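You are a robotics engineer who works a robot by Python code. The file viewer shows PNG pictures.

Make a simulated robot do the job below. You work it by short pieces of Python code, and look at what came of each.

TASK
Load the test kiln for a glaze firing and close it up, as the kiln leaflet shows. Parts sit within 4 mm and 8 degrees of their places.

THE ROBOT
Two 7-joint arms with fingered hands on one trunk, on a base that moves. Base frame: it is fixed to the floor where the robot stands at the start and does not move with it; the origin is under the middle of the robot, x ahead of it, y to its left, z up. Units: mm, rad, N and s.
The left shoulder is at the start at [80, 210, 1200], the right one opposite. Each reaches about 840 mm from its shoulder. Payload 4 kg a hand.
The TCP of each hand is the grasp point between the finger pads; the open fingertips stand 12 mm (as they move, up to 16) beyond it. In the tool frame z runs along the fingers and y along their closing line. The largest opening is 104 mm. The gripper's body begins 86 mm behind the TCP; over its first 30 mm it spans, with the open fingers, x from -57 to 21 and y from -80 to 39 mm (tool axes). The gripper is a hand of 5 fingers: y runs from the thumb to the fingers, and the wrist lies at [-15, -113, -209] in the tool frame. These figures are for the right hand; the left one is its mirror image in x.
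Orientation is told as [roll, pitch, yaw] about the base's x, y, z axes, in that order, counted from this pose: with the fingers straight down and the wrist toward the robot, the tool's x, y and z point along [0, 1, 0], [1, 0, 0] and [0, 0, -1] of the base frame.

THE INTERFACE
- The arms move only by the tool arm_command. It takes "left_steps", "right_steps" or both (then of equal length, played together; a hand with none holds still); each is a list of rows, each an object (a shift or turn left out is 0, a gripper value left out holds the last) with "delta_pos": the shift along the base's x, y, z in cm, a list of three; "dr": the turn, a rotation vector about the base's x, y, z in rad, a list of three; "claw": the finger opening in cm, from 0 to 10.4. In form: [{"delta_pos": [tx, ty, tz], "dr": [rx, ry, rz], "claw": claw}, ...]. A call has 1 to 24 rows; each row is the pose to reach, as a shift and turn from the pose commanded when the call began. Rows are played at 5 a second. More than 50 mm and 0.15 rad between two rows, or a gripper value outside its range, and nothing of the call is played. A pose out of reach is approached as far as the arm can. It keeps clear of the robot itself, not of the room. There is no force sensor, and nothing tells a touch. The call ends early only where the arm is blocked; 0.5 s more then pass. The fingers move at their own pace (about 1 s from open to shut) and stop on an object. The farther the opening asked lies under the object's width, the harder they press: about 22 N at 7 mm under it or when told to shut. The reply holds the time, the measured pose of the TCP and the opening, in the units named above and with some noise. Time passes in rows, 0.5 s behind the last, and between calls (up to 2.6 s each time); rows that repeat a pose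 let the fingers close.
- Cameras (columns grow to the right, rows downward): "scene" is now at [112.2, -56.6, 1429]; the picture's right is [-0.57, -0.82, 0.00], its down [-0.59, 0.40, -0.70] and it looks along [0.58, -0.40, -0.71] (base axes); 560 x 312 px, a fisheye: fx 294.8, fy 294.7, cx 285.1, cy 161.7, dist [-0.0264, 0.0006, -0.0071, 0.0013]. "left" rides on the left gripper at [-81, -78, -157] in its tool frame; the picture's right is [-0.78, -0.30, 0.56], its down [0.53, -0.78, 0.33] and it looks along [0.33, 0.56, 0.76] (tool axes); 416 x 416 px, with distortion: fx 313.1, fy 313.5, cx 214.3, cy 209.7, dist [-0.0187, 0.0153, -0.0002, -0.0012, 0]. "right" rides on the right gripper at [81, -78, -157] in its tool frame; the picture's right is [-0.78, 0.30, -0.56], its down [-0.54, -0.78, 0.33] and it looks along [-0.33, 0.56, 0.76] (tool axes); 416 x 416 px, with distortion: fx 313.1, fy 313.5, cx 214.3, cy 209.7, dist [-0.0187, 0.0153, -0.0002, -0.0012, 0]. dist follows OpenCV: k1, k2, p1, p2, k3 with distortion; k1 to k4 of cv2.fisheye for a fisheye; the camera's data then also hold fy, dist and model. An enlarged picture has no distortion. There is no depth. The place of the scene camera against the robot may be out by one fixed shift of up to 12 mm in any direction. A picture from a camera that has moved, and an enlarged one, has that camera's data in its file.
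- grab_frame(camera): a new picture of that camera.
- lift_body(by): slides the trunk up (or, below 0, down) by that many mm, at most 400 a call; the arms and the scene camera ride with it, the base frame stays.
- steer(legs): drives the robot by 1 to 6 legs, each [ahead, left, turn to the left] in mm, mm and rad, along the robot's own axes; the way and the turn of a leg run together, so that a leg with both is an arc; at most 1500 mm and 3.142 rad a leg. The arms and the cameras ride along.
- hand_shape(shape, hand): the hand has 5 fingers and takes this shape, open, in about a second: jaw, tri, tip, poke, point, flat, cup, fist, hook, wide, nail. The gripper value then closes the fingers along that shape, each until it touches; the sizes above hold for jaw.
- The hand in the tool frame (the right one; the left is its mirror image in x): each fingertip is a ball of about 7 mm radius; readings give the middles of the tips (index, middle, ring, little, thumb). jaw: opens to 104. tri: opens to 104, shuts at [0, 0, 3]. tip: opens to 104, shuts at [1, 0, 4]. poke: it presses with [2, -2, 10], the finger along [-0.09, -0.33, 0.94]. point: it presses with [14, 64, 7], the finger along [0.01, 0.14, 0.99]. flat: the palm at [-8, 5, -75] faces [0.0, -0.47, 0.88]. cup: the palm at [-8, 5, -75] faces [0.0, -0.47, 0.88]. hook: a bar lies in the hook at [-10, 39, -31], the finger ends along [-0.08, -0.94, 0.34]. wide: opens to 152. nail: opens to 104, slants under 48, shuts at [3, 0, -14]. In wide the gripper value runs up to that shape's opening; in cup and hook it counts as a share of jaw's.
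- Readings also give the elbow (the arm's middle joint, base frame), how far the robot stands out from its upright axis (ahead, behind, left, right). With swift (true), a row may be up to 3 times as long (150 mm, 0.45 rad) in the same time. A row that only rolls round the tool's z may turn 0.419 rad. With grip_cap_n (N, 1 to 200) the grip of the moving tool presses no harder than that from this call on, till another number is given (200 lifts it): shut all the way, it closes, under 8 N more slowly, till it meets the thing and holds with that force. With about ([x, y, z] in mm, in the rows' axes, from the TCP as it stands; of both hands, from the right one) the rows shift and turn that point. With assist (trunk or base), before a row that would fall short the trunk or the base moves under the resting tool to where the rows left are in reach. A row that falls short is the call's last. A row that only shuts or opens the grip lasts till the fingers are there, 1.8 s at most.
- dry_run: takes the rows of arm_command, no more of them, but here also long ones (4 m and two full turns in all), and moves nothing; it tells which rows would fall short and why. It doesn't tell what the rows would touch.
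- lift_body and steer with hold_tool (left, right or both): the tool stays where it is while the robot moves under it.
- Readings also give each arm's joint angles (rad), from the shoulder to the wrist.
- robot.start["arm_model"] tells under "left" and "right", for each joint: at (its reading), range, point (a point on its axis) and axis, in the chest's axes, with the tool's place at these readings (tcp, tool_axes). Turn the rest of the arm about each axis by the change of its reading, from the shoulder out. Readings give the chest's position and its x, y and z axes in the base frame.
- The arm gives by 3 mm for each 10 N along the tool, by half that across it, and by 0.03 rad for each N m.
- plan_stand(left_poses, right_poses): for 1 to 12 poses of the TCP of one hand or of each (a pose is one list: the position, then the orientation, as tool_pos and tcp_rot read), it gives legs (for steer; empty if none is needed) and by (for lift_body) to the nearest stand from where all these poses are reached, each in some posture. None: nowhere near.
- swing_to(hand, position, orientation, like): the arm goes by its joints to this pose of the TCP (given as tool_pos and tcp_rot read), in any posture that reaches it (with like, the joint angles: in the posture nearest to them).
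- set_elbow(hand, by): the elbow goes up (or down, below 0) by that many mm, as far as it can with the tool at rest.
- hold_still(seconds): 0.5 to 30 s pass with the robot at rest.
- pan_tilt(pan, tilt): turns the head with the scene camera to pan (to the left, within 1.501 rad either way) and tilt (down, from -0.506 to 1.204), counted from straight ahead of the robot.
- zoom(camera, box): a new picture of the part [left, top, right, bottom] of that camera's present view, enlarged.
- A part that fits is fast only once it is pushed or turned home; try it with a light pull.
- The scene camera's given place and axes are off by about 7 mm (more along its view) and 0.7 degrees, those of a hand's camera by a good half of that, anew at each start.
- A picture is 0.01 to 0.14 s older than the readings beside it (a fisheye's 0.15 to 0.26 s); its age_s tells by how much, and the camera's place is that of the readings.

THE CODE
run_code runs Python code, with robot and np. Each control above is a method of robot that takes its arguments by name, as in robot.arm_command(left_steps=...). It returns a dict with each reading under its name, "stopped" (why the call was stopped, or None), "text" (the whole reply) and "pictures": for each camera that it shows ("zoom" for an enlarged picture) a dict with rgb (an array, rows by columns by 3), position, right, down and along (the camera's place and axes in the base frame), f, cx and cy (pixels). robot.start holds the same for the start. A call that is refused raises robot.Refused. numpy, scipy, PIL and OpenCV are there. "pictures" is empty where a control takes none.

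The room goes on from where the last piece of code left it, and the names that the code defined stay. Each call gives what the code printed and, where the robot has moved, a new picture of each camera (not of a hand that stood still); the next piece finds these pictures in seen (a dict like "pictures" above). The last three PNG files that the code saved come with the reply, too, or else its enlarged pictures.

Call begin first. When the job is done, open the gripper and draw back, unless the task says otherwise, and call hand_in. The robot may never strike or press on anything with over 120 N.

Request:
begin()

```text
The code runs in /workdir/runs/start0.
t: 0.0
left_tool_pos: [535.2, -103.2, 1108.1]
left_tcp_rot: [0.001, 0.002, 0.0]
left_finger_gap: 103.6
left_shape: jaw
left_fingertips: [[-6.3, 58.8, 3.2], [11.3, 58.8, 3.9], [27.2, 59.7, 0.8], [43.6, 57.3, -19.3], [0.4, -59.1, 1.7]]
left_joint angles: [-0.265, 1.403, -0.815, 1.234, 0.429, -1.897, 0.963]
left_elbow: [364.9, 148.2, 1137.8]
right_tool_pos: [404.1, -434.2, 1215.0]
right_tcp_rot: [0.002, 0.002, 0.002]
right_finger_gap: 103.4
right_shape: jaw
right_fingertips: [[5.7, 58.2, 3.0], [-11.6, 58.1, 3.7], [-28.4, 59.3, -0.3], [-42.7, 57.3, -18.9], [-0.8, -59.1, 2.4]]
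right_joint angles: [1.279, 1.497, -0.489, 1.609, 1.33, -2.014, 0.12]
right_elbow: [158.0, -495.9, 1159.7]
trunk travel left (down, up): [-575.0, 265.0]
robot x, y, heading: [1.5, -0.7, 0.004]
stands out: [613.0, 270.0, 287.0, 561.0]
chest position: [2.6, -2.3, 1199.9]
chest axes: [[1.0, 0.0, -0.0026], [0.0, 1.0, 0.0018], [0.0026, -0.0018, 1.0]]
head pan, tilt: [-0.604, 0.789]
at 0 s; pictures: scene, right, left
```

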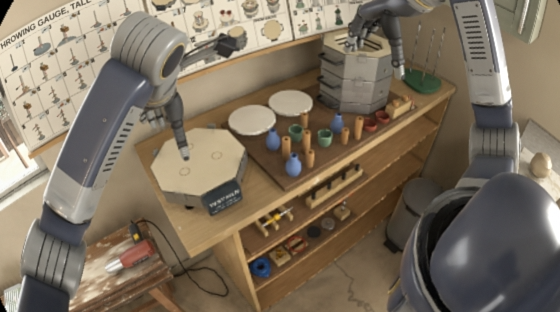

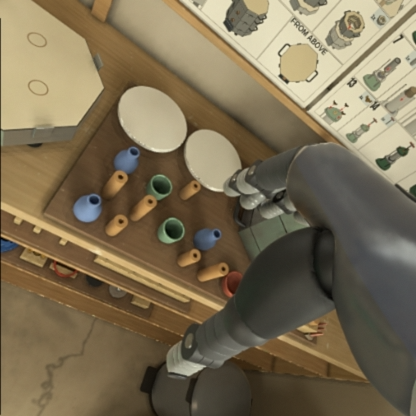

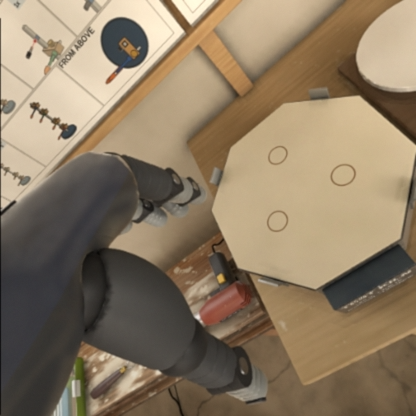

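```python
print(robot.start.keys())
for k,v in robot.start.items():
    if k not in('pictures','text'): print(k, v)
for k,v in robot.start['pictures'].items():
    print(k,{a:(b if a!='rgb' else b.shape) for a,b in v.items()})
r=robot.pan_tilt(pan=-0.45,tilt=0.25)
print(r['text'])
```

```text
dict_keys(['stopped', 'text', 't', 'left_tool_pos', 'left_tcp_rot', 'left_finger_gap', 'left_shape', 'left_fingertips', 'left_joint angles', 'left_elbow', 'right_tool_pos', 'right_tcp_rot', 'right_finger_gap', 'right_shape', 'right_fingertips', 'right_joint angles', 'right_elbow', 'trunk travel left (down, up)', 'robot x, y, heading', 'stands out', 'chest position', 'chest axes', 'head pan, tilt', 'pictures', 'arm_model'])
stopped None
t 0.0
left_tool_pos [535.2, -103.2, 1108.1]
left_tcp_rot [0.001, 0.002, 0.0]
left_finger_gap 103.6
left_shape jaw
left_fingertips [[-6.3, 58.8, 3.2], [11.3, 58.8, 3.9], [27.2, 59.7, 0.8], [43.6, 57.3, -19.3], [0.4, -59.1, 1.7]]
left_joint angles [-0.265, 1.403, -0.815, 1.234, 0.429, -1.897, 0.963]
left_elbow [364.9, 148.2, 1137.8]
right_tool_pos [404.1, -434.2, 1215.0]
right_tcp_rot [0.002, 0.002, 0.002]
right_finger_gap 103.4
right_shape jaw
right_fingertips [[5.7, 58.2, 3.0], [-11.6, 58.1, 3.7], [-28.4, 59.3, -0.3], [-42.7, 57.3, -18.9], [-0.8, -59.1, 2.4]]
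right_joint angles [1.279, 1.497, -0.489, 1.609, 1.33, -2.014, 0.12]
right_elbow [158.0, -495.9, 1159.7]
trunk travel left (down, up) [-575.0, 265.0]
robot x, y, heading [1.5, -0.7, 0.004]
stands out [613.0, 270.0, 287.0, 561.0]
chest position [2.6, -2.3, 1199.9]
chest axes [[1.0, 0.0, -0.0026], [0.0, 1.0, 0.0018], [0.0026, -0.0018, 1.0]]
head pan, tilt [-0.604, 0.789]
arm_model {'left': {'at': [-0.26564, 1.40377, -0.81559, 1.23395, 0.42935, -1.89787, 0.9629], 'range': [[-1.8675, 1.8675], [-1.15192, 2.16421], [-2.56563, 2.56563], [0.03491, 2.56563], [-2.86234, 2.86234], [-2.00713, 2.00713], [-3.00197, 3.00197]], 'point': [[76.7, 212.2, 69.9], [76.9, 212.1, -0.1], [162.6, 188.8, -14.8], [364.2, 149.0, -62.6], [368.3, 74.6, 1.1], [416.5, -83.7, 120.4], [458.9, -83.8, 64.7]], 'axis': [[-0.0026, 0.0018, 1.0], [-0.2625, -0.9649, 0.001], [-0.9519, 0.2592, 0.1634], [-0.2949, -0.6309, -0.7176], [-0.2363, 0.7759, -0.5849], [-0.6536, -0.5724, -0.4952], [-0.605, 0.002, 0.7962]], 'slides': [False, False, False, False, False, False, False], 'tcp': [530.8, -99.2, -88.3], 'tool_axes': [[0.0, 1.0, -0.0025], [1.0, 0.0, 0.004], [0.004, -0.0025, -1.0]]}, 'right': {'at': [1.2795, 1.49714, -0.48869, 1.60989, 1.33012, -2.01394, 0.12095], 'range': [[-1.8675, 1.8675], [-1.15192, 2.16421], [-2.56563, 2.56563], [0.03491, 2.56563], [-2.86234, 2.86234], [-2.00713, 2.00713], [-3.00197, 3.00197]], 'point': [[76.7, -207.8, 70.7], [76.9, -207.9, 0.7], [102.7, -293.9, -5.7], [153.6, -496.0, -38.3], [191.1, -466.3, 47.3], [283.9, -443.5, 227.5], [326.2, -443.7, 171.8]], 'axis': [[0.0026, -0.0018, -1.0], [-0.9579, -0.2872, -0.002], [0.2866, -0.9554, -0.0712], [-0.837, -0.2859, 0.4665], [0.4545, 0.1114, 0.8837], [0.0963, -0.9925, 0.0755], [0.6051, -0.0019, -0.7961]], 'slides': [False, False, False, False,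 False, False, False], 'tcp': [398.2, -429.0, 18.7], 'tool_axes': [[-0.0003, 1.0, -0.0026], [1.0, 0.0003, 0.0042], [0.0042, -0.0026, -1.0]]}}
scene {'position': array([ 112.2,  -56.6, 1429. ]), 'right': array([-0.5671, -0.8236,  0.    ]), 'down': array([-0.5865,  0.4039, -0.7021]), 'along': array([ 0.5782, -0.3982, -0.7121]), 'f': 294.8, 'cx': 285.1, 'cy': 161.7, 'fy': 294.7, 'dist': array([-0.0264,  0.0006, -0.0071,  0.0013]), 'model': 'fisheye', 'age_s': 0.201, 'rgb': (312, 560, 3)}
right {'position': array([ 327. , -352. , 1371.4]), 'right': array([ 0.2966, -0.7762,  0.5564]), 'down': array([-0.7766, -0.5351, -0.3324]), 'along': array([ 0.5557, -0.3335, -0.7615]), 'f': 313.1, 'cx': 214.3, 'cy': 209.7, 'fy': 313.5, 'dist': array([-0.0187,  0.0153, -0.0002, -0.0012,  0.    ]), 'model': 'radial', 'age_s': 0.035, 'rgb': (416, 416, 3)}
left {'position': array([ 459.4, -185. , 1264.2]), 'right': array([-0.297 , -0.7756, -0.5571]), 'down': array([-0.7775,  0.535 , -0.3304]), 'along': array([ 0.5543,  0.3351, -0.7618]), 'f': 313.1, 'cx': 214.3, 'cy': 209.7, 'fy': 313.5, 'dist': array([-0.0187,  0.0153, -0.0002, -0.0012,  0.    ]), 'model': 'radial', 'age_s': 0.019, 'rgb': (416, 416, 3)}
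t: 1.4
left_tool_pos: [534.8, -103.3, 1108.4]
left_tcp_rot: [0.001, 0.002, 0.0]
left_finger_gap: 103.6
left_shape: jaw
left_fingertips: [[-6.3, 58.8, 3.2], [11.3, 58.8, 3.9], [27.2, 59.7, 0.8], [43.6, 57.3, -19.3], [0.4, -59.1, 1.7]]
left_joint angles: [-0.267, 1.405, -0.815, 1.234, 0.429, -1.899, 0.963]
left_elbow: [364.9, 148.2, 1137.8]
right_tool_pos: [403.8, -434.4, 1215.0]
right_tcp_rot: [0.002, 0.002, 0.002]
right_finger_gap: 103.4
right_shape: jaw
right_fingertips: [[5.7, 58.2, 3.0], [-11.6, 58.1, 3.7], [-28.4, 59.3, -0.3], [-42.7, 57.3, -18.9], [-0.8, -59.1, 2.4]]
right_joint angles: [1.279, 1.497, -0.489, 1.609, 1.332, -2.016, 0.12]
right_elbow: [153.8, -497.1, 1159.3]
trunk travel left (down, up): [-575.0, 265.0]
robot x, y, heading: [1.5, -0.7, 0.004]
stands out: [612.0, 270.0, 287.0, 561.0]
chest position: [2.6, -2.3, 1199.9]
chest axes: [[1.0, 0.0, -0.0026], [0.0, 1.0, 0.0018], [0.0026, -0.0018, 1.0]]
head pan, tilt: [-0.449, 0.25]
at 1 s; pictures: scene
```

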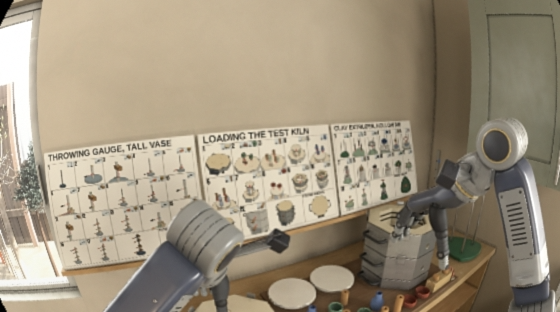

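```python
from PIL import Image
import cv2
def save(p,name,scale=1):
    im=Image.fromarray(p['rgb'] if isinstance(p,dict) else p)
    if scale!=1: im=im.resize((int(im.width*scale),int(im.height*scale)),Image.LANCZOS)
    im.save(name)
def lin(d,n,dr=(0,0,0),claw=None):
    out=[]
    for i in range(1,n+1):
        row={'delta_pos':[x*i/n/10 for x in d],'dr':[x*i/n for x in dr]}
        if claw is not None: row['claw']=claw
        out.append(row)
    return out
print(robot.dry_run(left_steps=lin((-120,330,0),9))['text'])
r=robot.arm_command(left_steps=lin((-120,330,0),9))
print(r['text'])
z=robot.zoom(camera='scene',box=[190,115,350,245])
print({a:(b if a!='rgb' else b.shape) for a,b in z['pictures']['zoom'].items()})
```

```text
every row is in reach
left fingertips at the last pose, as now bent (base frame): [[473.0, 222.0, 1106.0], [474.0, 239.0, 1105.0], [475.0, 256.0, 1109.0], [472.0, 271.0, 1128.0], [356.0, 228.0, 1107.0]]
t: 4.2
left_tool_pos: [417.6, 227.1, 1107.3]
left_tcp_rot: [0.001, 0.002, 0.0]
left_finger_gap: 103.7
left_shape: jaw
left_fingertips: [[-6.3, 58.8, 3.2], [11.3, 58.8, 3.9], [27.2, 59.7, 0.8], [43.6, 57.3, -19.3], [0.4, -59.1, 1.7]]
left_joint angles: [1.121, 1.517, -0.998, 2.147, 1.292, -1.712, 0.897]
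left_elbow: [197.2, 488.3, 1179.5]
right_tool_pos: [404.3, -433.1, 1214.8]
right_tcp_rot: [0.002, 0.002, 0.002]
right_finger_gap: 103.4
right_shape: jaw
right_fingertips: [[5.7, 58.2, 3.0], [-11.6, 58.1, 3.7], [-28.4, 59.3, -0.3], [-42.7, 57.3, -18.9], [-0.8, -59.1, 2.4]]
right_joint angles: [1.283, 1.482, -0.494, 1.618, 1.325, -2.009, 0.115]
right_elbow: [155.0, -496.8, 1160.1]
left joints allow a turn about the tool's z of: [2.443, -0.524]
trunk travel left (down, up): [-575.0, 265.0]
robot x, y, heading: [1.5, -0.7, 0.004]
stands out: [494.0, 270.0, 559.0, 559.0]
chest position: [1.9, -1.3, 1205.1]
chest axes: [[1.0, 0.0001, -0.0019], [-0.0001, 1.0, 0.0004], [0.0019, -0.0004, 1.0]]
head pan, tilt: [-0.449, 0.25]
{'position': array([ 134.7,  -49.6, 1491.5]), 'right': array([-4.341e-01, -9.009e-01,  5.000e-04]), 'down': array([-0.2245,  0.1077, -0.9685]), 'along': array([ 0.8724, -0.4205, -0.249 ]), 'f': 971.3, 'cx': 335.6, 'cy': 213.4, 'age_s': 0.192, 'rgb': (560, 560, 3)}
at 4 s; pictures: scene, left, 006_zoom.png
```

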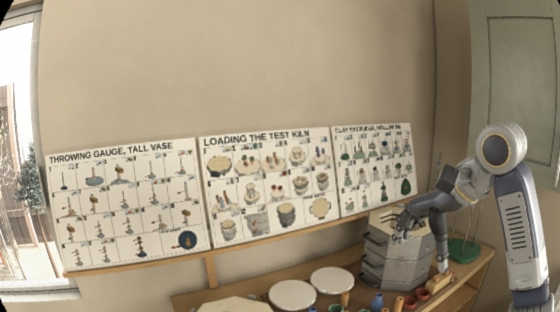

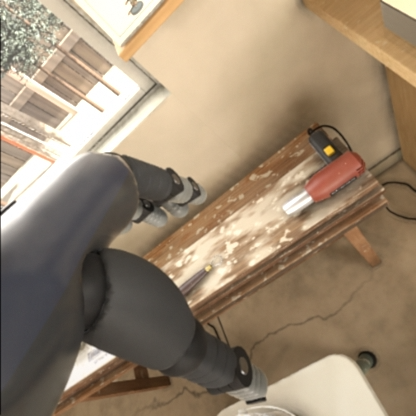

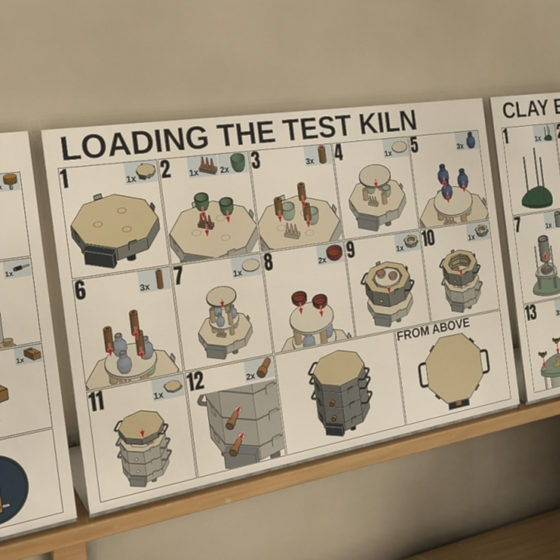

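```python
def zoom(cam,box,name=None,scale=1):
    z=robot.zoom(camera=cam,box=[int(b) for b in box])['pictures']['zoom']
    if name: save(z,name,scale)
    return z
z1=zoom('scene',[200,150,250,200],'a1.png',1.7)
z2=zoom('scene',[240,143,290,193],'a2.png',1.7)
z3=zoom('scene',[283,137,333,187],'a3.png',1.7)
```

```text
at 4 s; pictures: a1.png, a2.png, a3.png
```

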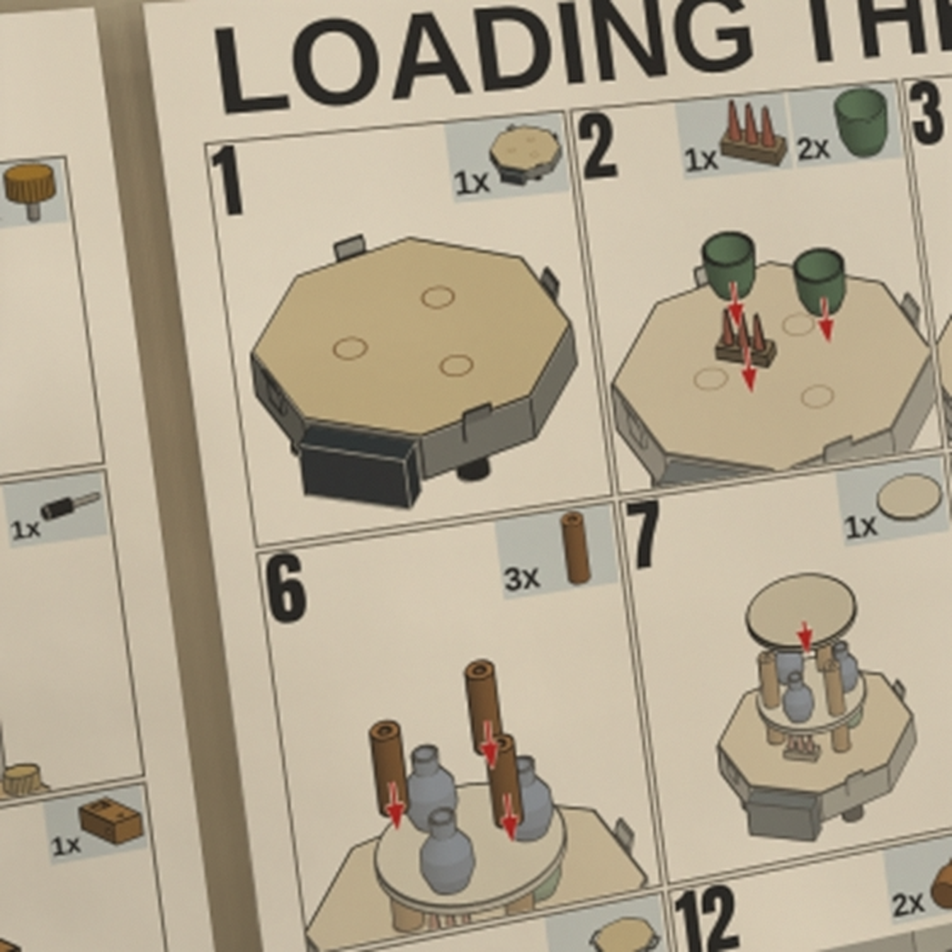

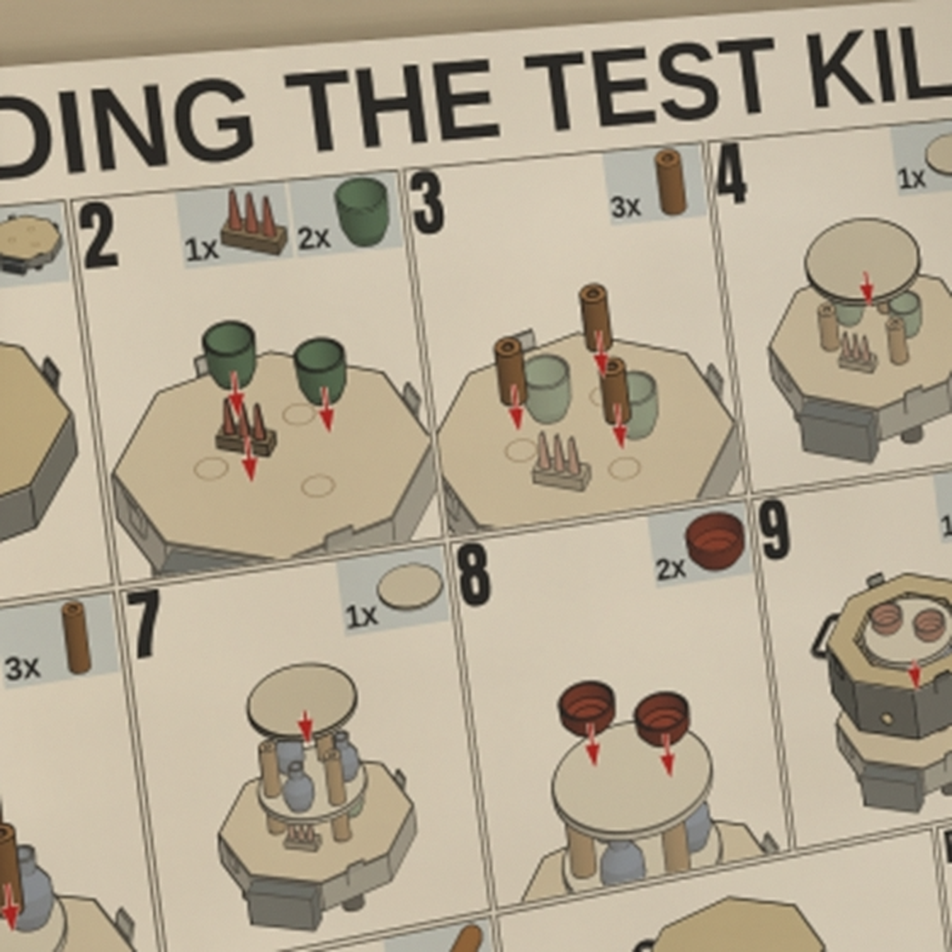

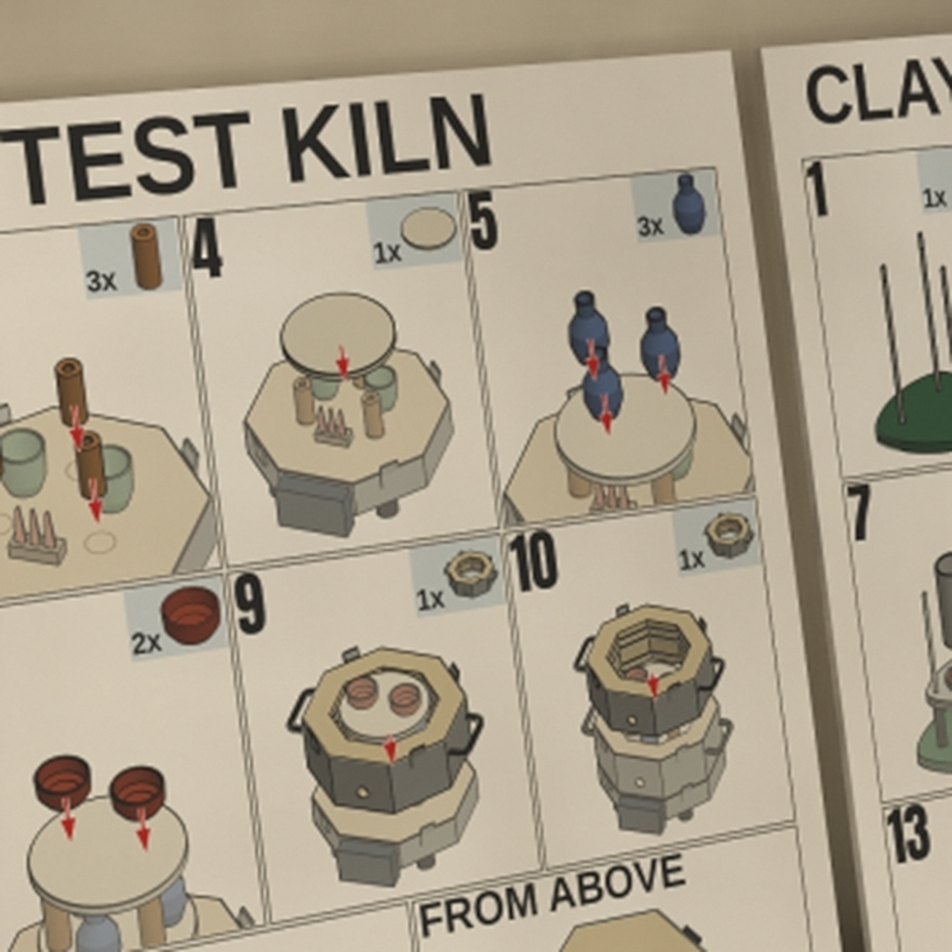

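```python
z4=zoom('scene',[205,200,260,255],'a1.png',1.7)
z5=zoom('scene',[243,193,298,248],'a2.png',1.7)
z6=zoom('scene',[287,183,342,238],'a3.png',1.7)
```

```text
at 4 s; pictures: a1.png, a2.png, a3.png
```

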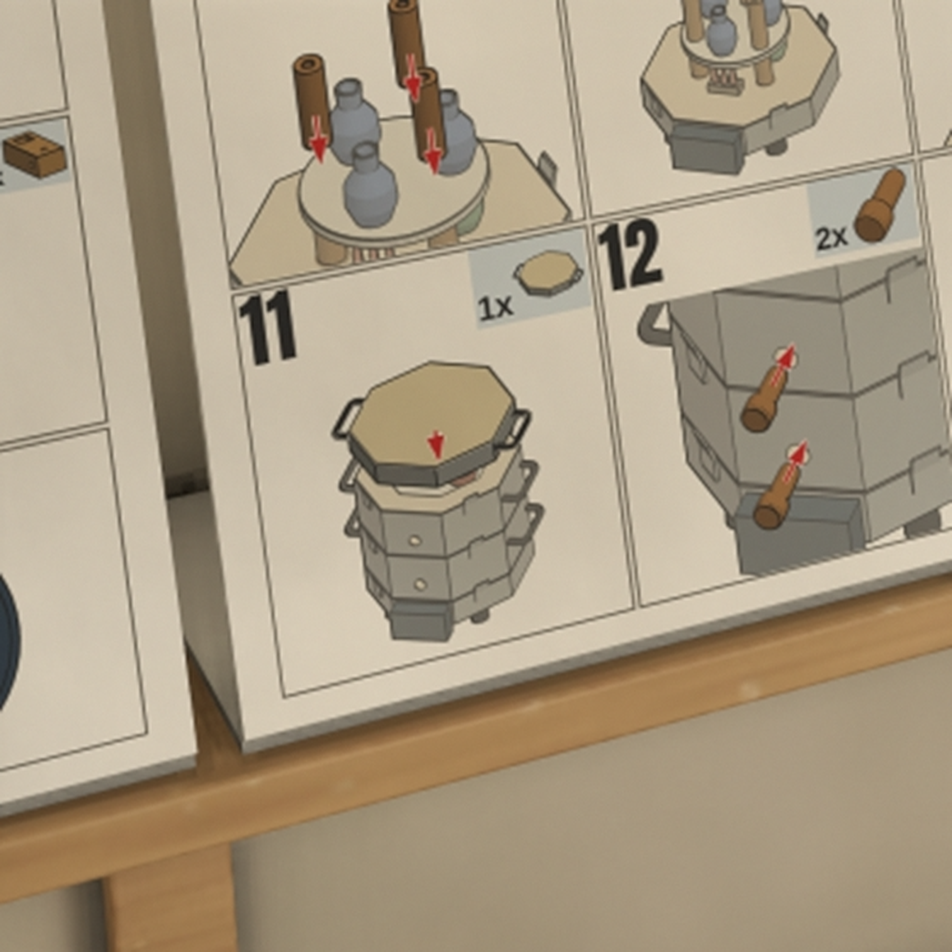

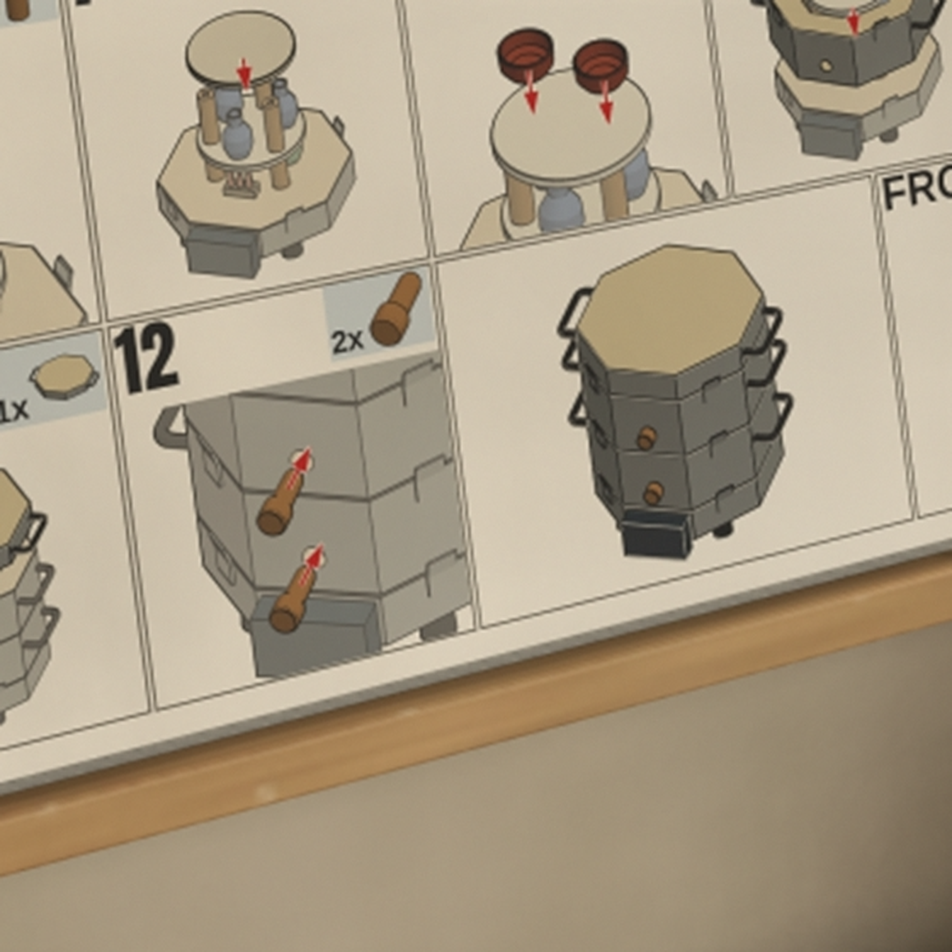

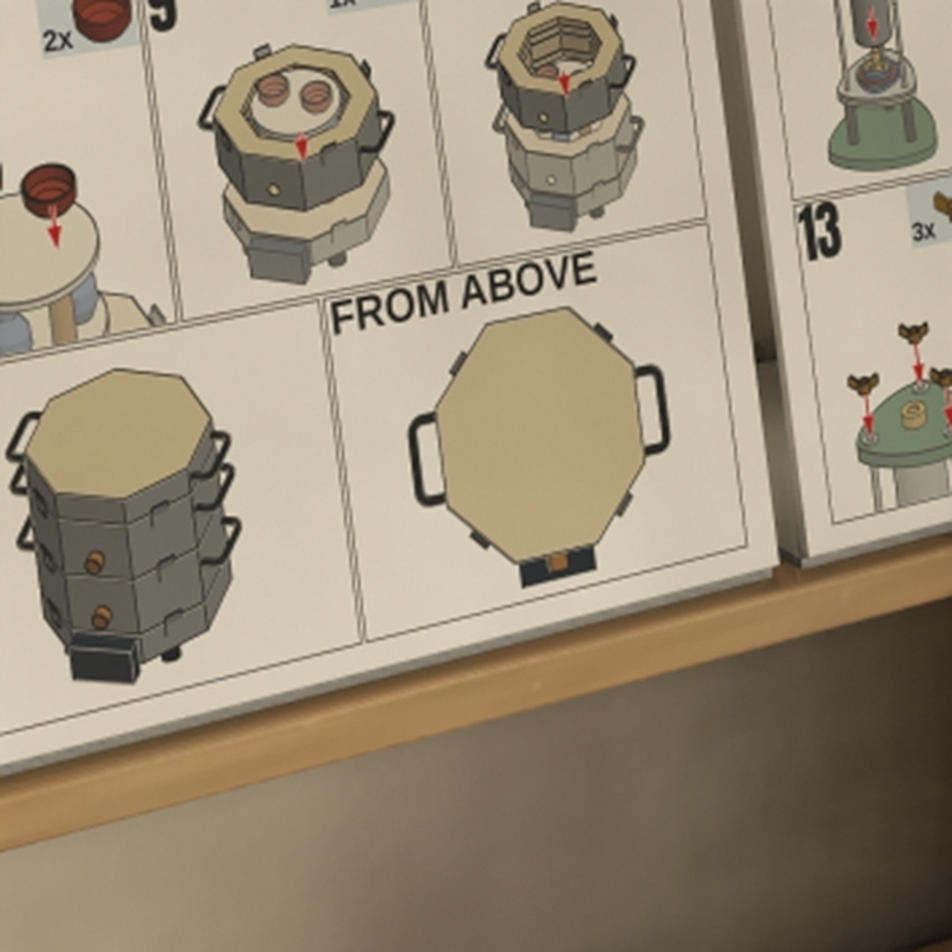

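```python
r=robot.pan_tilt(pan=-0.6,tilt=0.8)
save(r['pictures']['scene'],'a1.png',2)
za=zoom('scene',[130,100,270,240],'a2.png',1.7)
zb=zoom('scene',[225,60,375,210],'a3.png',1.7)
```

```text
Traceback (most recent call last):
  File "code5", line 3, in <module>
    save(r['pictures']['scene'],'a1.png',2)
         ~~~~~~~~~~~~~^^^^^^^^^
KeyError: 'scene'
at 6 s; pictures: scene
```

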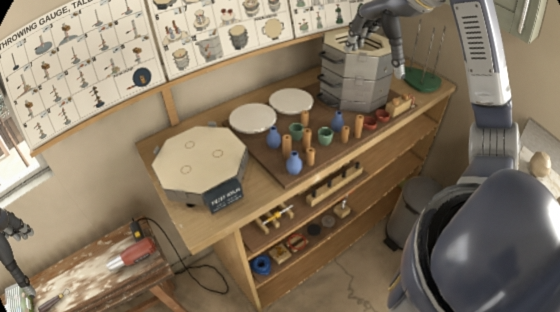

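```python
za=zoom('scene',[135,105,265,235],'a1.png',1.7)
zb=zoom('scene',[225,70,355,200],'a2.png',1.7)
zc=zoom('scene',[310,15,450,155],'a3.png',1.7)
```

```text
at 6 s; pictures: a1.png, a2.png, a3.png
```

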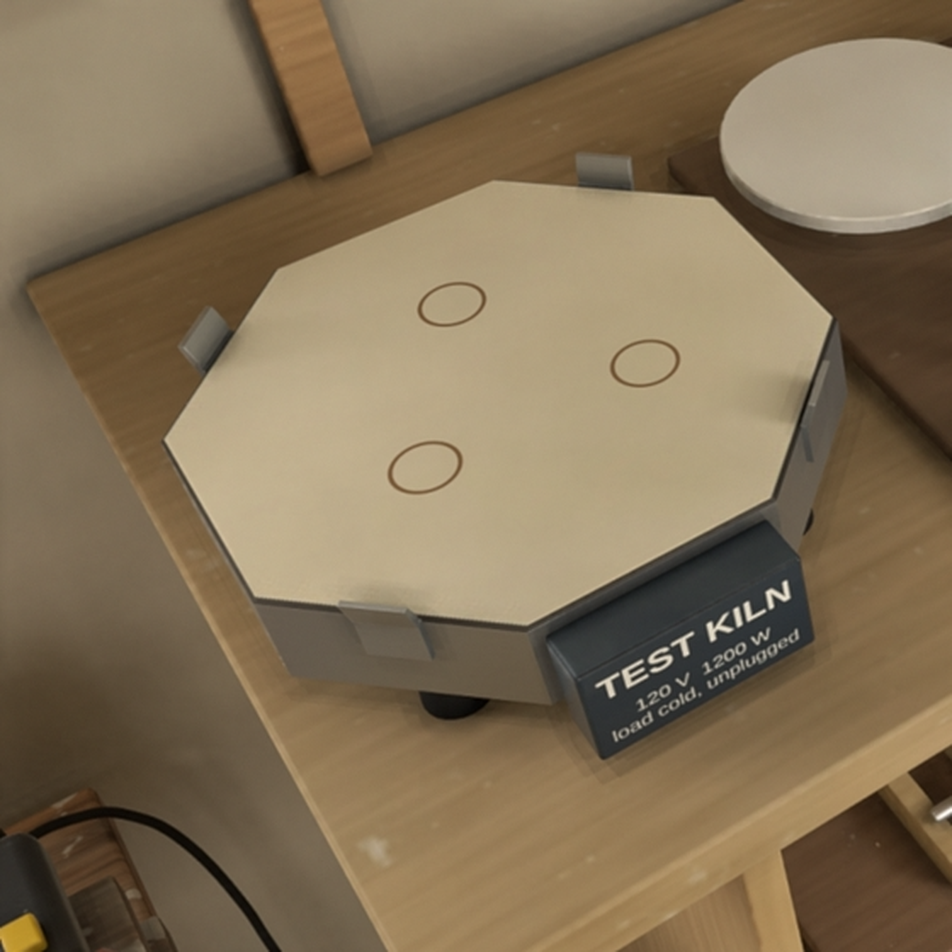

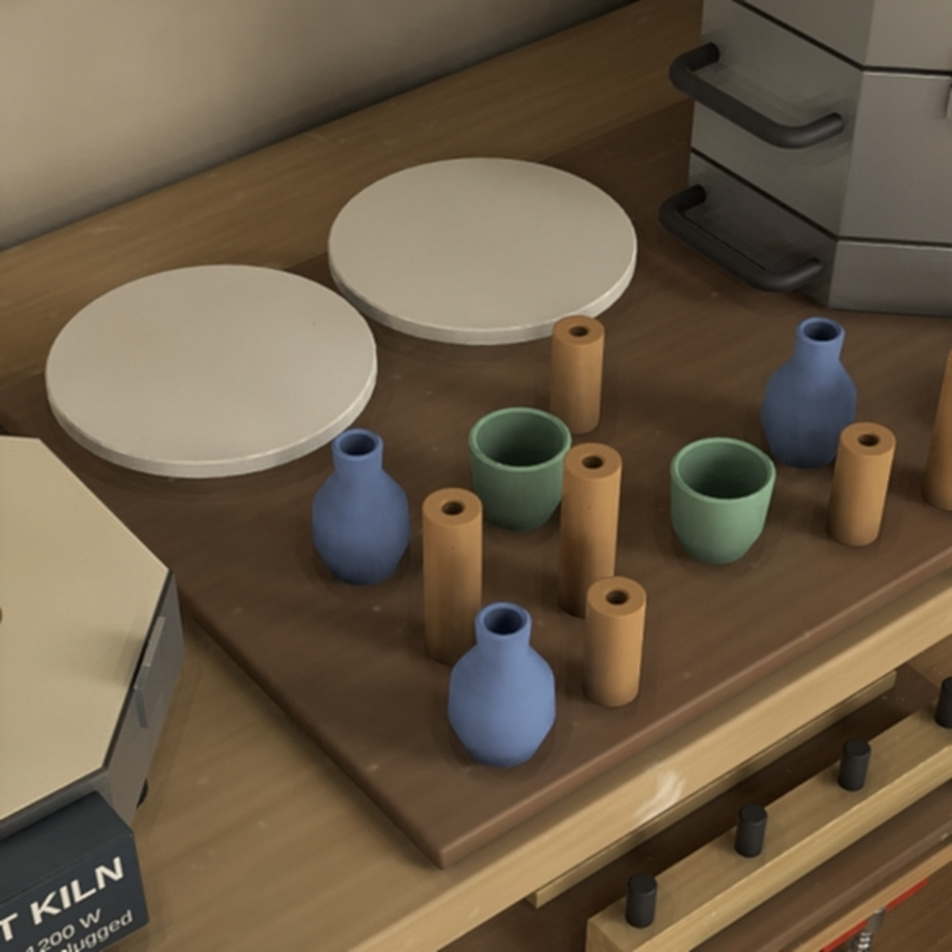

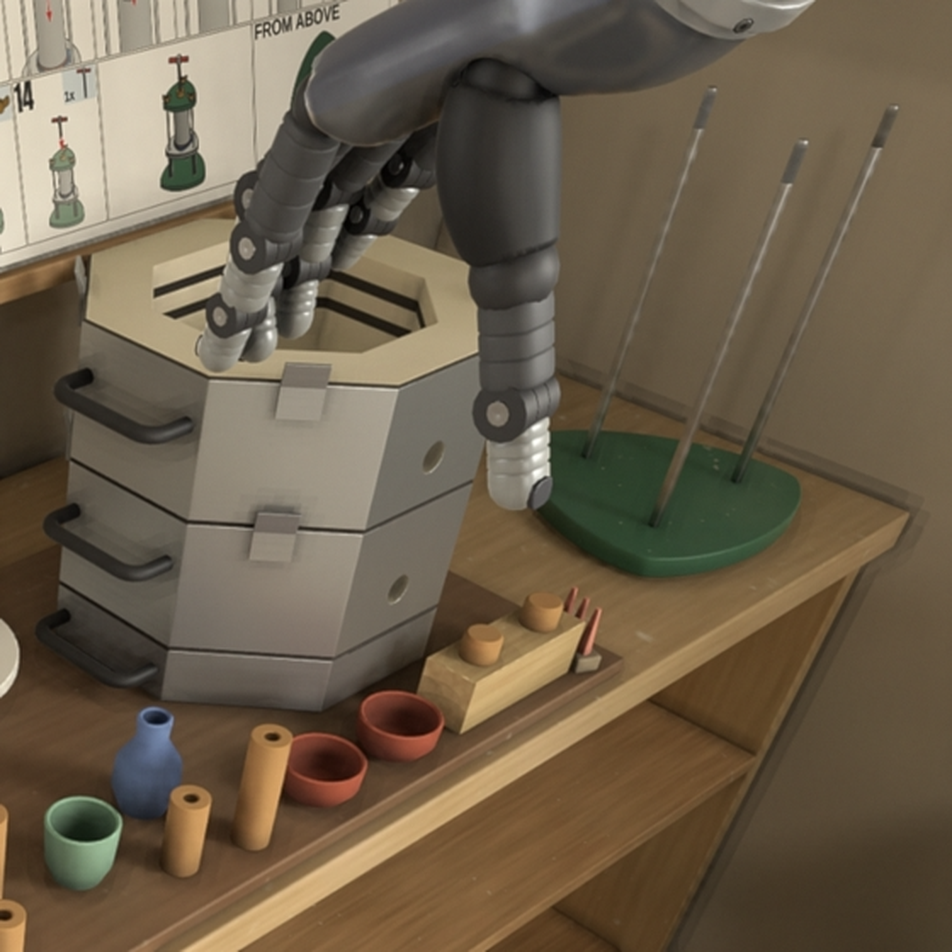

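```python
from scipy.spatial.transform import Rotation as Rot
from scipy.optimize import least_squares
np.set_printoptions(precision=2,suppress=True,linewidth=160)
def camR(p): return np.array([p['right'],p['down'],p['along']]).T
def ray_c(p,uv):
    uv=np.array(uv,float).reshape(-1,1,2)
    K=np.array([[p['f'],0,p['cx']],[0,p.get('fy',p['f']),p['cy']],[0,0,1.]])
    m=p.get('model')
    if m=='fisheye': n=cv2.fisheye.undistortPoints(uv,K,np.array(p['dist']))
    elif m=='radial': n=cv2.undistortPoints(uv,K,np.array(p['dist']))
    else: n=(uv-[p['cx'],p['cy']])/[p['f'],p.get('fy',p['f'])]
    n=n.reshape(-1,2); d=np.c_[n,np.ones(len(n))]
    return d/np.linalg.norm(d,axis=1)[:,None]
def ray(p,uv):
    d=ray_c(p,uv)@camR(p).T
    return d[0] if np.ndim(uv)==1 else d
def proj(p,X):
    X=np.array(X,float); one=X.ndim==1
    c=(X.reshape(-1,3)-p['position'])@camR(p)
    K=np.array([[p['f'],0,p['cx']],[0,p.get('fy',p['f']),p['cy']],[0,0,1.]])
    m=p.get('model')
    if m=='fisheye': uv=cv2.fisheye.projectPoints(c.reshape(-1,1,3),np.zeros(3),np.zeros(3),K,np.array(p['dist']))[0].reshape(-1,2)
    elif m=='radial': uv=cv2.projectPoints(c.reshape(-1,1,3),np.zeros(3),np.zeros(3),K,np.array(p['dist']))[0].reshape(-1,2)
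    else: uv=c[:,:2]/c[:,2:]*[p['f'],p.get('fy',p['f'])]+[p['cx'],p['cy']]
    return uv[0] if one else uv
def onz(p,uv,z):
    d=ray(p,uv); t=(z-p['position'][2])/d[...,2]
    return p['position']+d*np.array(t)[...,None]
def tri(obs):
    A=np.zeros((3,3));b=np.zeros(3)
    for p,uv in obs:
        d=ray(p,uv);M=np.eye(3)-np.outer(d,d);A+=M;b+=M@p['position']
    X=np.linalg.solve(A,b)
    return X,[float(np.round(np.linalg.norm(np.cross(ray(p,uv),X-p['position'])),1)) for p,uv in obs]
S=robot.start['pictures']
k=1.7
for nm,a,l,r_ in [('back',(452,304),(277,155),(37,39)),('right',(645,363),(343,174),(38,88)),('left',(425,467),(277,220),None)]:
    obs=[(za,np.array(a)/k),(S['left'],l)]
    print(nm,tri(obs))
    if r_: print(tri(obs+[(S['right'],r_)]))
for nm,a,r_ in [('vase front',(503,619),(90,205)),('vase l',(358,443),(135,152)),('vase r',(820,331),(217,234)),('post',(453,508),(122,175)),('post s',(617,597),(122,220))]:
    print(nm,tri([(zb,np.array(a)/k),(S['right'],r_)]))
```

```text
back (array([ 709.81, -155.01,  931.07]), [7.3, 7.3])
(array([ 718.65, -155.58,  927.55]), [10.2, 6.0, 7.9])
right (array([ 643.6 , -206.54,  919.67]), [5.9, 5.9])
(array([ 644.88, -205.92,  923.98]), [8.8, 4.4, 7.1])
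left (array([ 633.35, -114.74,  927.17]), [6.1, 6.1])
vase front (array([ 523.96, -361.55,  933.33]), [4.5, 4.5])
vase l (array([ 643.43, -374.92,  930.38]), [9.0, 9.0])
vase r (array([ 598.79, -571.3 ,  927.78]), [10.2, 10.2])
post (array([ 585.9 , -377.86,  937.8 ]), [10.5, 10.5])
post s (array([ 534.8 , -416.26,  910.13]), [10.3, 10.3])
at 6 s; pictures: none, as the robot has not moved
```

```python
ims=[]
for pan,tilt in [(1.2,0.9),(0.2,1.15),(-1.4,0.8)]:
    robot.pan_tilt(pan=pan,tilt=tilt)
    p=robot.grab_frame(camera='scene')['pictures']['scene']; ims.append(p)
for i,p in enumerate(ims): save(p,f'a{i+1}.png',1.8)
```

```text
at 12 s; pictures: scene, a1.png, a2.png, a3.png
```

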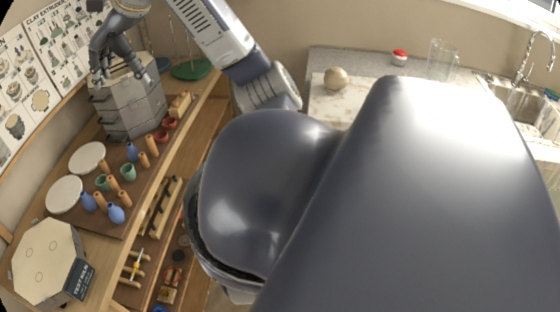

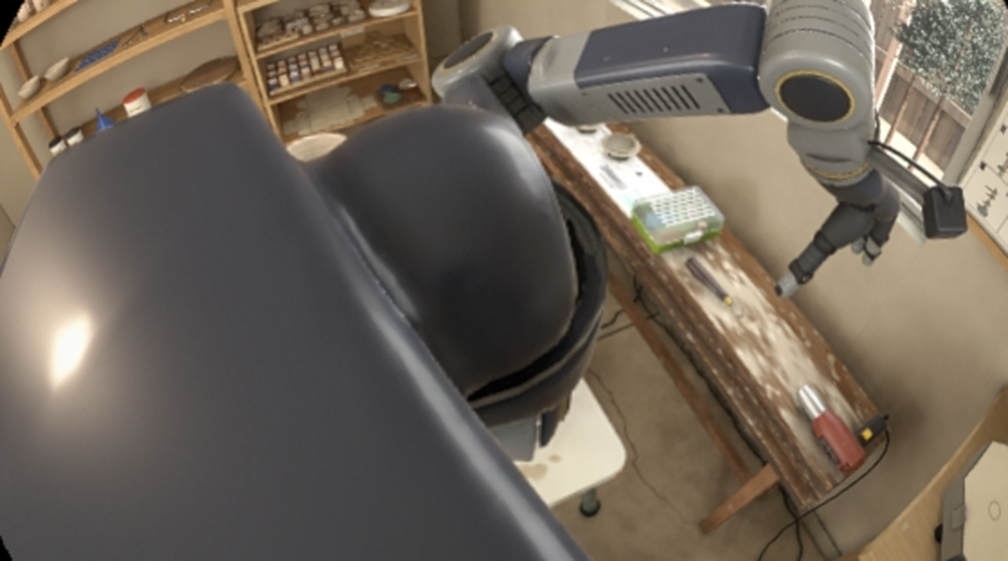

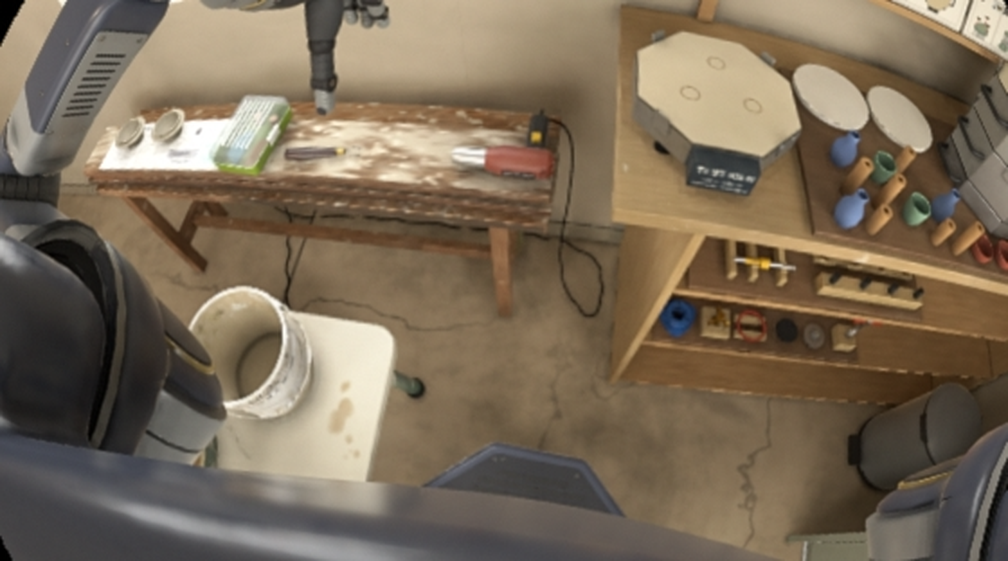

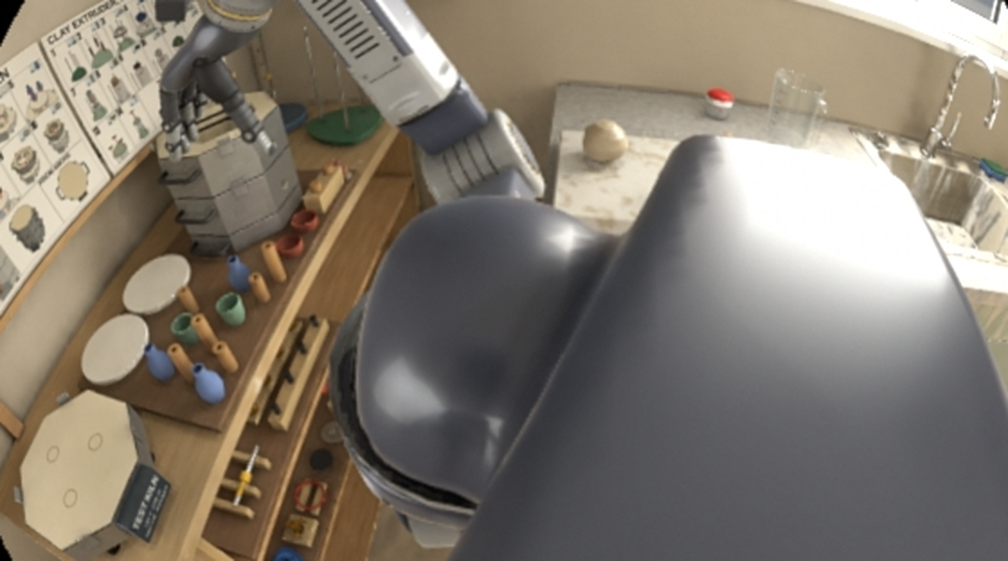

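```python
p=ims[1]
for nm,uv,zz in [('bench foot L',(612,380),0),('bench foot R',(900,403),0),('bin pedal',(852,450),30),('bin base',(880,490),0),('counter corner?',(790,538),0),('base front',(495,445),250),('cart',(392,330),450),('bench top corner',(612,222),850),('bench back',(622,5),850),('board corner',(812,235),860)]:
    print(nm,onz(p,np.array(uv)/1.8,zz))
p=ims[2]
for nm,uv,zz in [('counter corner back',(556,85),880),('counter front',(555,215),880),('bench R corner',(392,128),850)]:
    print(nm,onz(p,np.array(uv)/1.8,zz))
for nm,uv,zz in [('bench R corner',(908,514),850),('cones',(587,665),865),('ring corner',(323,708),860),('ring corner2',(162,698),860),('bowl',(400,745),860),('plug',(482,635),915)]:
    print(nm,onz(zc,np.array(uv)/1.7,zz))
robot.pan_tilt(pan=-0.9,tilt=1.1)
p=robot.grab_frame(camera='scene')['pictures']['scene']; save(p,'a1.png',1.8)
```

```text
bench foot L [ 505.23 -181.13    0.  ]
bench foot R [  570.95 -1198.36     0.  ]
bin pedal [ 391.46 -963.43   30.  ]
bin base [  276.03 -1116.51     0.  ]
counter corner? [ 119.22 -782.01    0.  ]
base front [238.37  82.4  250.  ]
cart [388.76 313.37 450.  ]
bench top corner [458.31 -38.53 850.  ]
bench back [934.05 -16.73 850.  ]
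board corner [ 499.43 -317.39  860.  ]
counter corner back [  155.69 -1364.2    880.  ]
counter front [  99.34 -811.48  880.  ]
bench R corner [  515.55 -1127.71   850.  ]
bench R corner [  530.37 -1294.9    850.  ]
cones [ 530.31 -906.21  865.  ]
ring corner [ 598.4  -736.41  860.  ]
ring corner2 [ 664.   -659.59  860.  ]
bowl [ 544.64 -747.4   860.  ]
plug [ 549.49 -805.04  915.  ]
at 13 s; pictures: scene, a1.png
```

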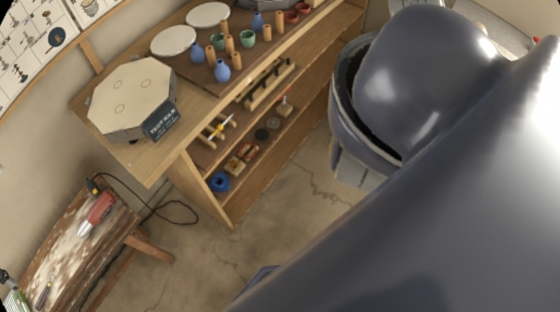

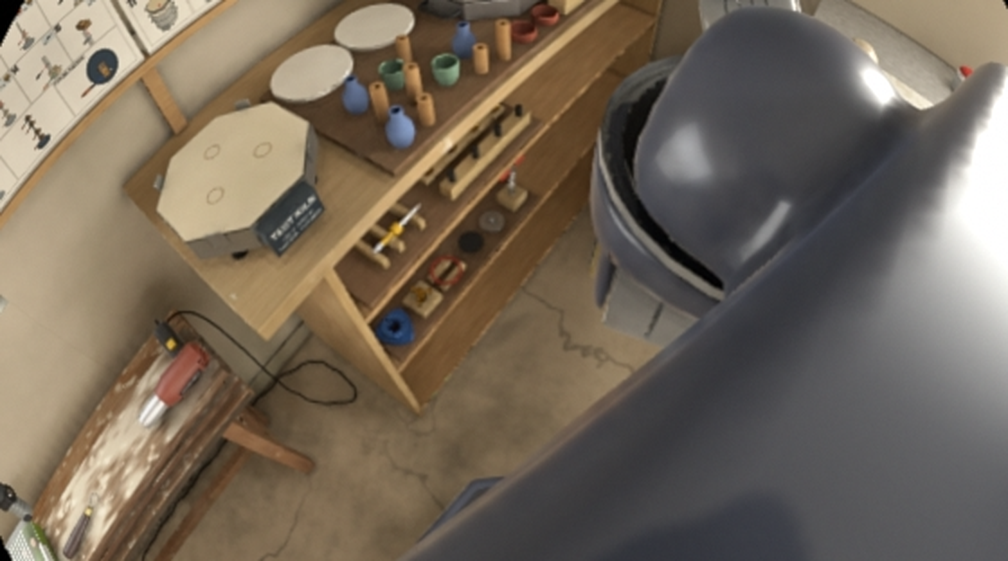

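```python
R0=np.array([[0,1,0],[1,0,0],[0,0,-1.]]).T
def Rt(rpy): return Rot.from_euler('xyz',rpy).as_matrix()@R0
def rpy_of(R): return Rot.from_matrix(R@R0.T).as_euler('xyz')
def rv(v): return Rot.from_rotvec(v).as_matrix()
def Rz(a): return rv([0,0,a])
ST={}
def upd(r):
    for k,v in r.items():
        if k not in('pictures',): ST[k]=v
    return r
def pose(h): return np.array(ST[h+'_tool_pos'],float),Rt(ST[h+'_tcp_rot'])
def brief(hs=('left','right')):
    for h in hs:
        print(h,ST[h+'_tool_pos'],ST[h+'_tcp_rot'],'gap',ST[h+'_finger_gap'],'q',ST[h+'_joint angles'],'elb',ST[h+'_elbow'])
    print('t',ST['t'],'base',ST['robot x, y, heading'],'chest',ST['chest position'],'stopped',ST['stopped'])
r=upd(robot.lift_body(by=120)); brief()
r=upd(robot.steer(legs=[[0,-330,0]])); print(r['text'])
r=upd(robot.pan_tilt(pan=-0.9,tilt=1.1))
```

```text
left [417.9, 226.7, 1225.8] [0.001, 0.002, 0.0] gap 103.7 q [1.121, 1.508, -1.005, 2.15, 1.283, -1.71, 0.897] elb [197.2, 485.7, 1296.1]
right [404.5, -431.8, 1335.1] [0.0, 0.002, 0.002] gap 103.4 q [1.283, 1.475, -0.496, 1.623, 1.319, -2.007, 0.115] elb [155.3, -495.8, 1281.2]
t 14.8 base [1.5, -0.7, 0.004] chest [2.9, 0.2, 1326.2] stopped None
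t: 17.7
left_tool_pos: [417.5, -105.4, 1227.1]
left_tcp_rot: [0.002, 0.002, -0.002]
left_finger_gap: 103.7
left_shape: jaw
left_fingertips: [[-6.3, 58.8, 3.2], [11.3, 58.8, 3.9], [27.2, 59.7, 0.8], [43.6, 57.3, -19.3], [0.4, -59.1, 1.7]]
left_joint angles: [1.122, 1.508, -1.002, 2.152, 1.285, -1.712, 0.895]
left_elbow: [196.3, 154.2, 1295.2]
right_tool_pos: [404.4, -766.7, 1335.1]
right_tcp_rot: [0.002, 0.002, 0.0]
right_finger_gap: 103.4
right_shape: jaw
right_fingertips: [[5.7, 58.2, 3.0], [-11.6, 58.1, 3.7], [-28.4, 59.3, -0.3], [-42.7, 57.3, -18.9], [-0.8, -59.1, 2.4]]
right_joint angles: [1.283, 1.475, -0.496, 1.621, 1.321, -2.007, 0.115]
right_elbow: [154.6, -827.7, 1281.1]
trunk travel left (down, up): [-701.0, 139.0]
robot x, y, heading: [1.5, -333.1, -0.003]
stands out: [493.0, 270.0, 558.0, 560.0]
chest position: [2.6, -335.2, 1325.7]
chest axes: [[1.0, -0.001, -0.002], [0.001, 1.0, 0.0015], [0.002, -0.0015, 1.0]]
head pan, tilt: [-0.899, 1.1]
at 19 s; pictures: scene, right, left
```

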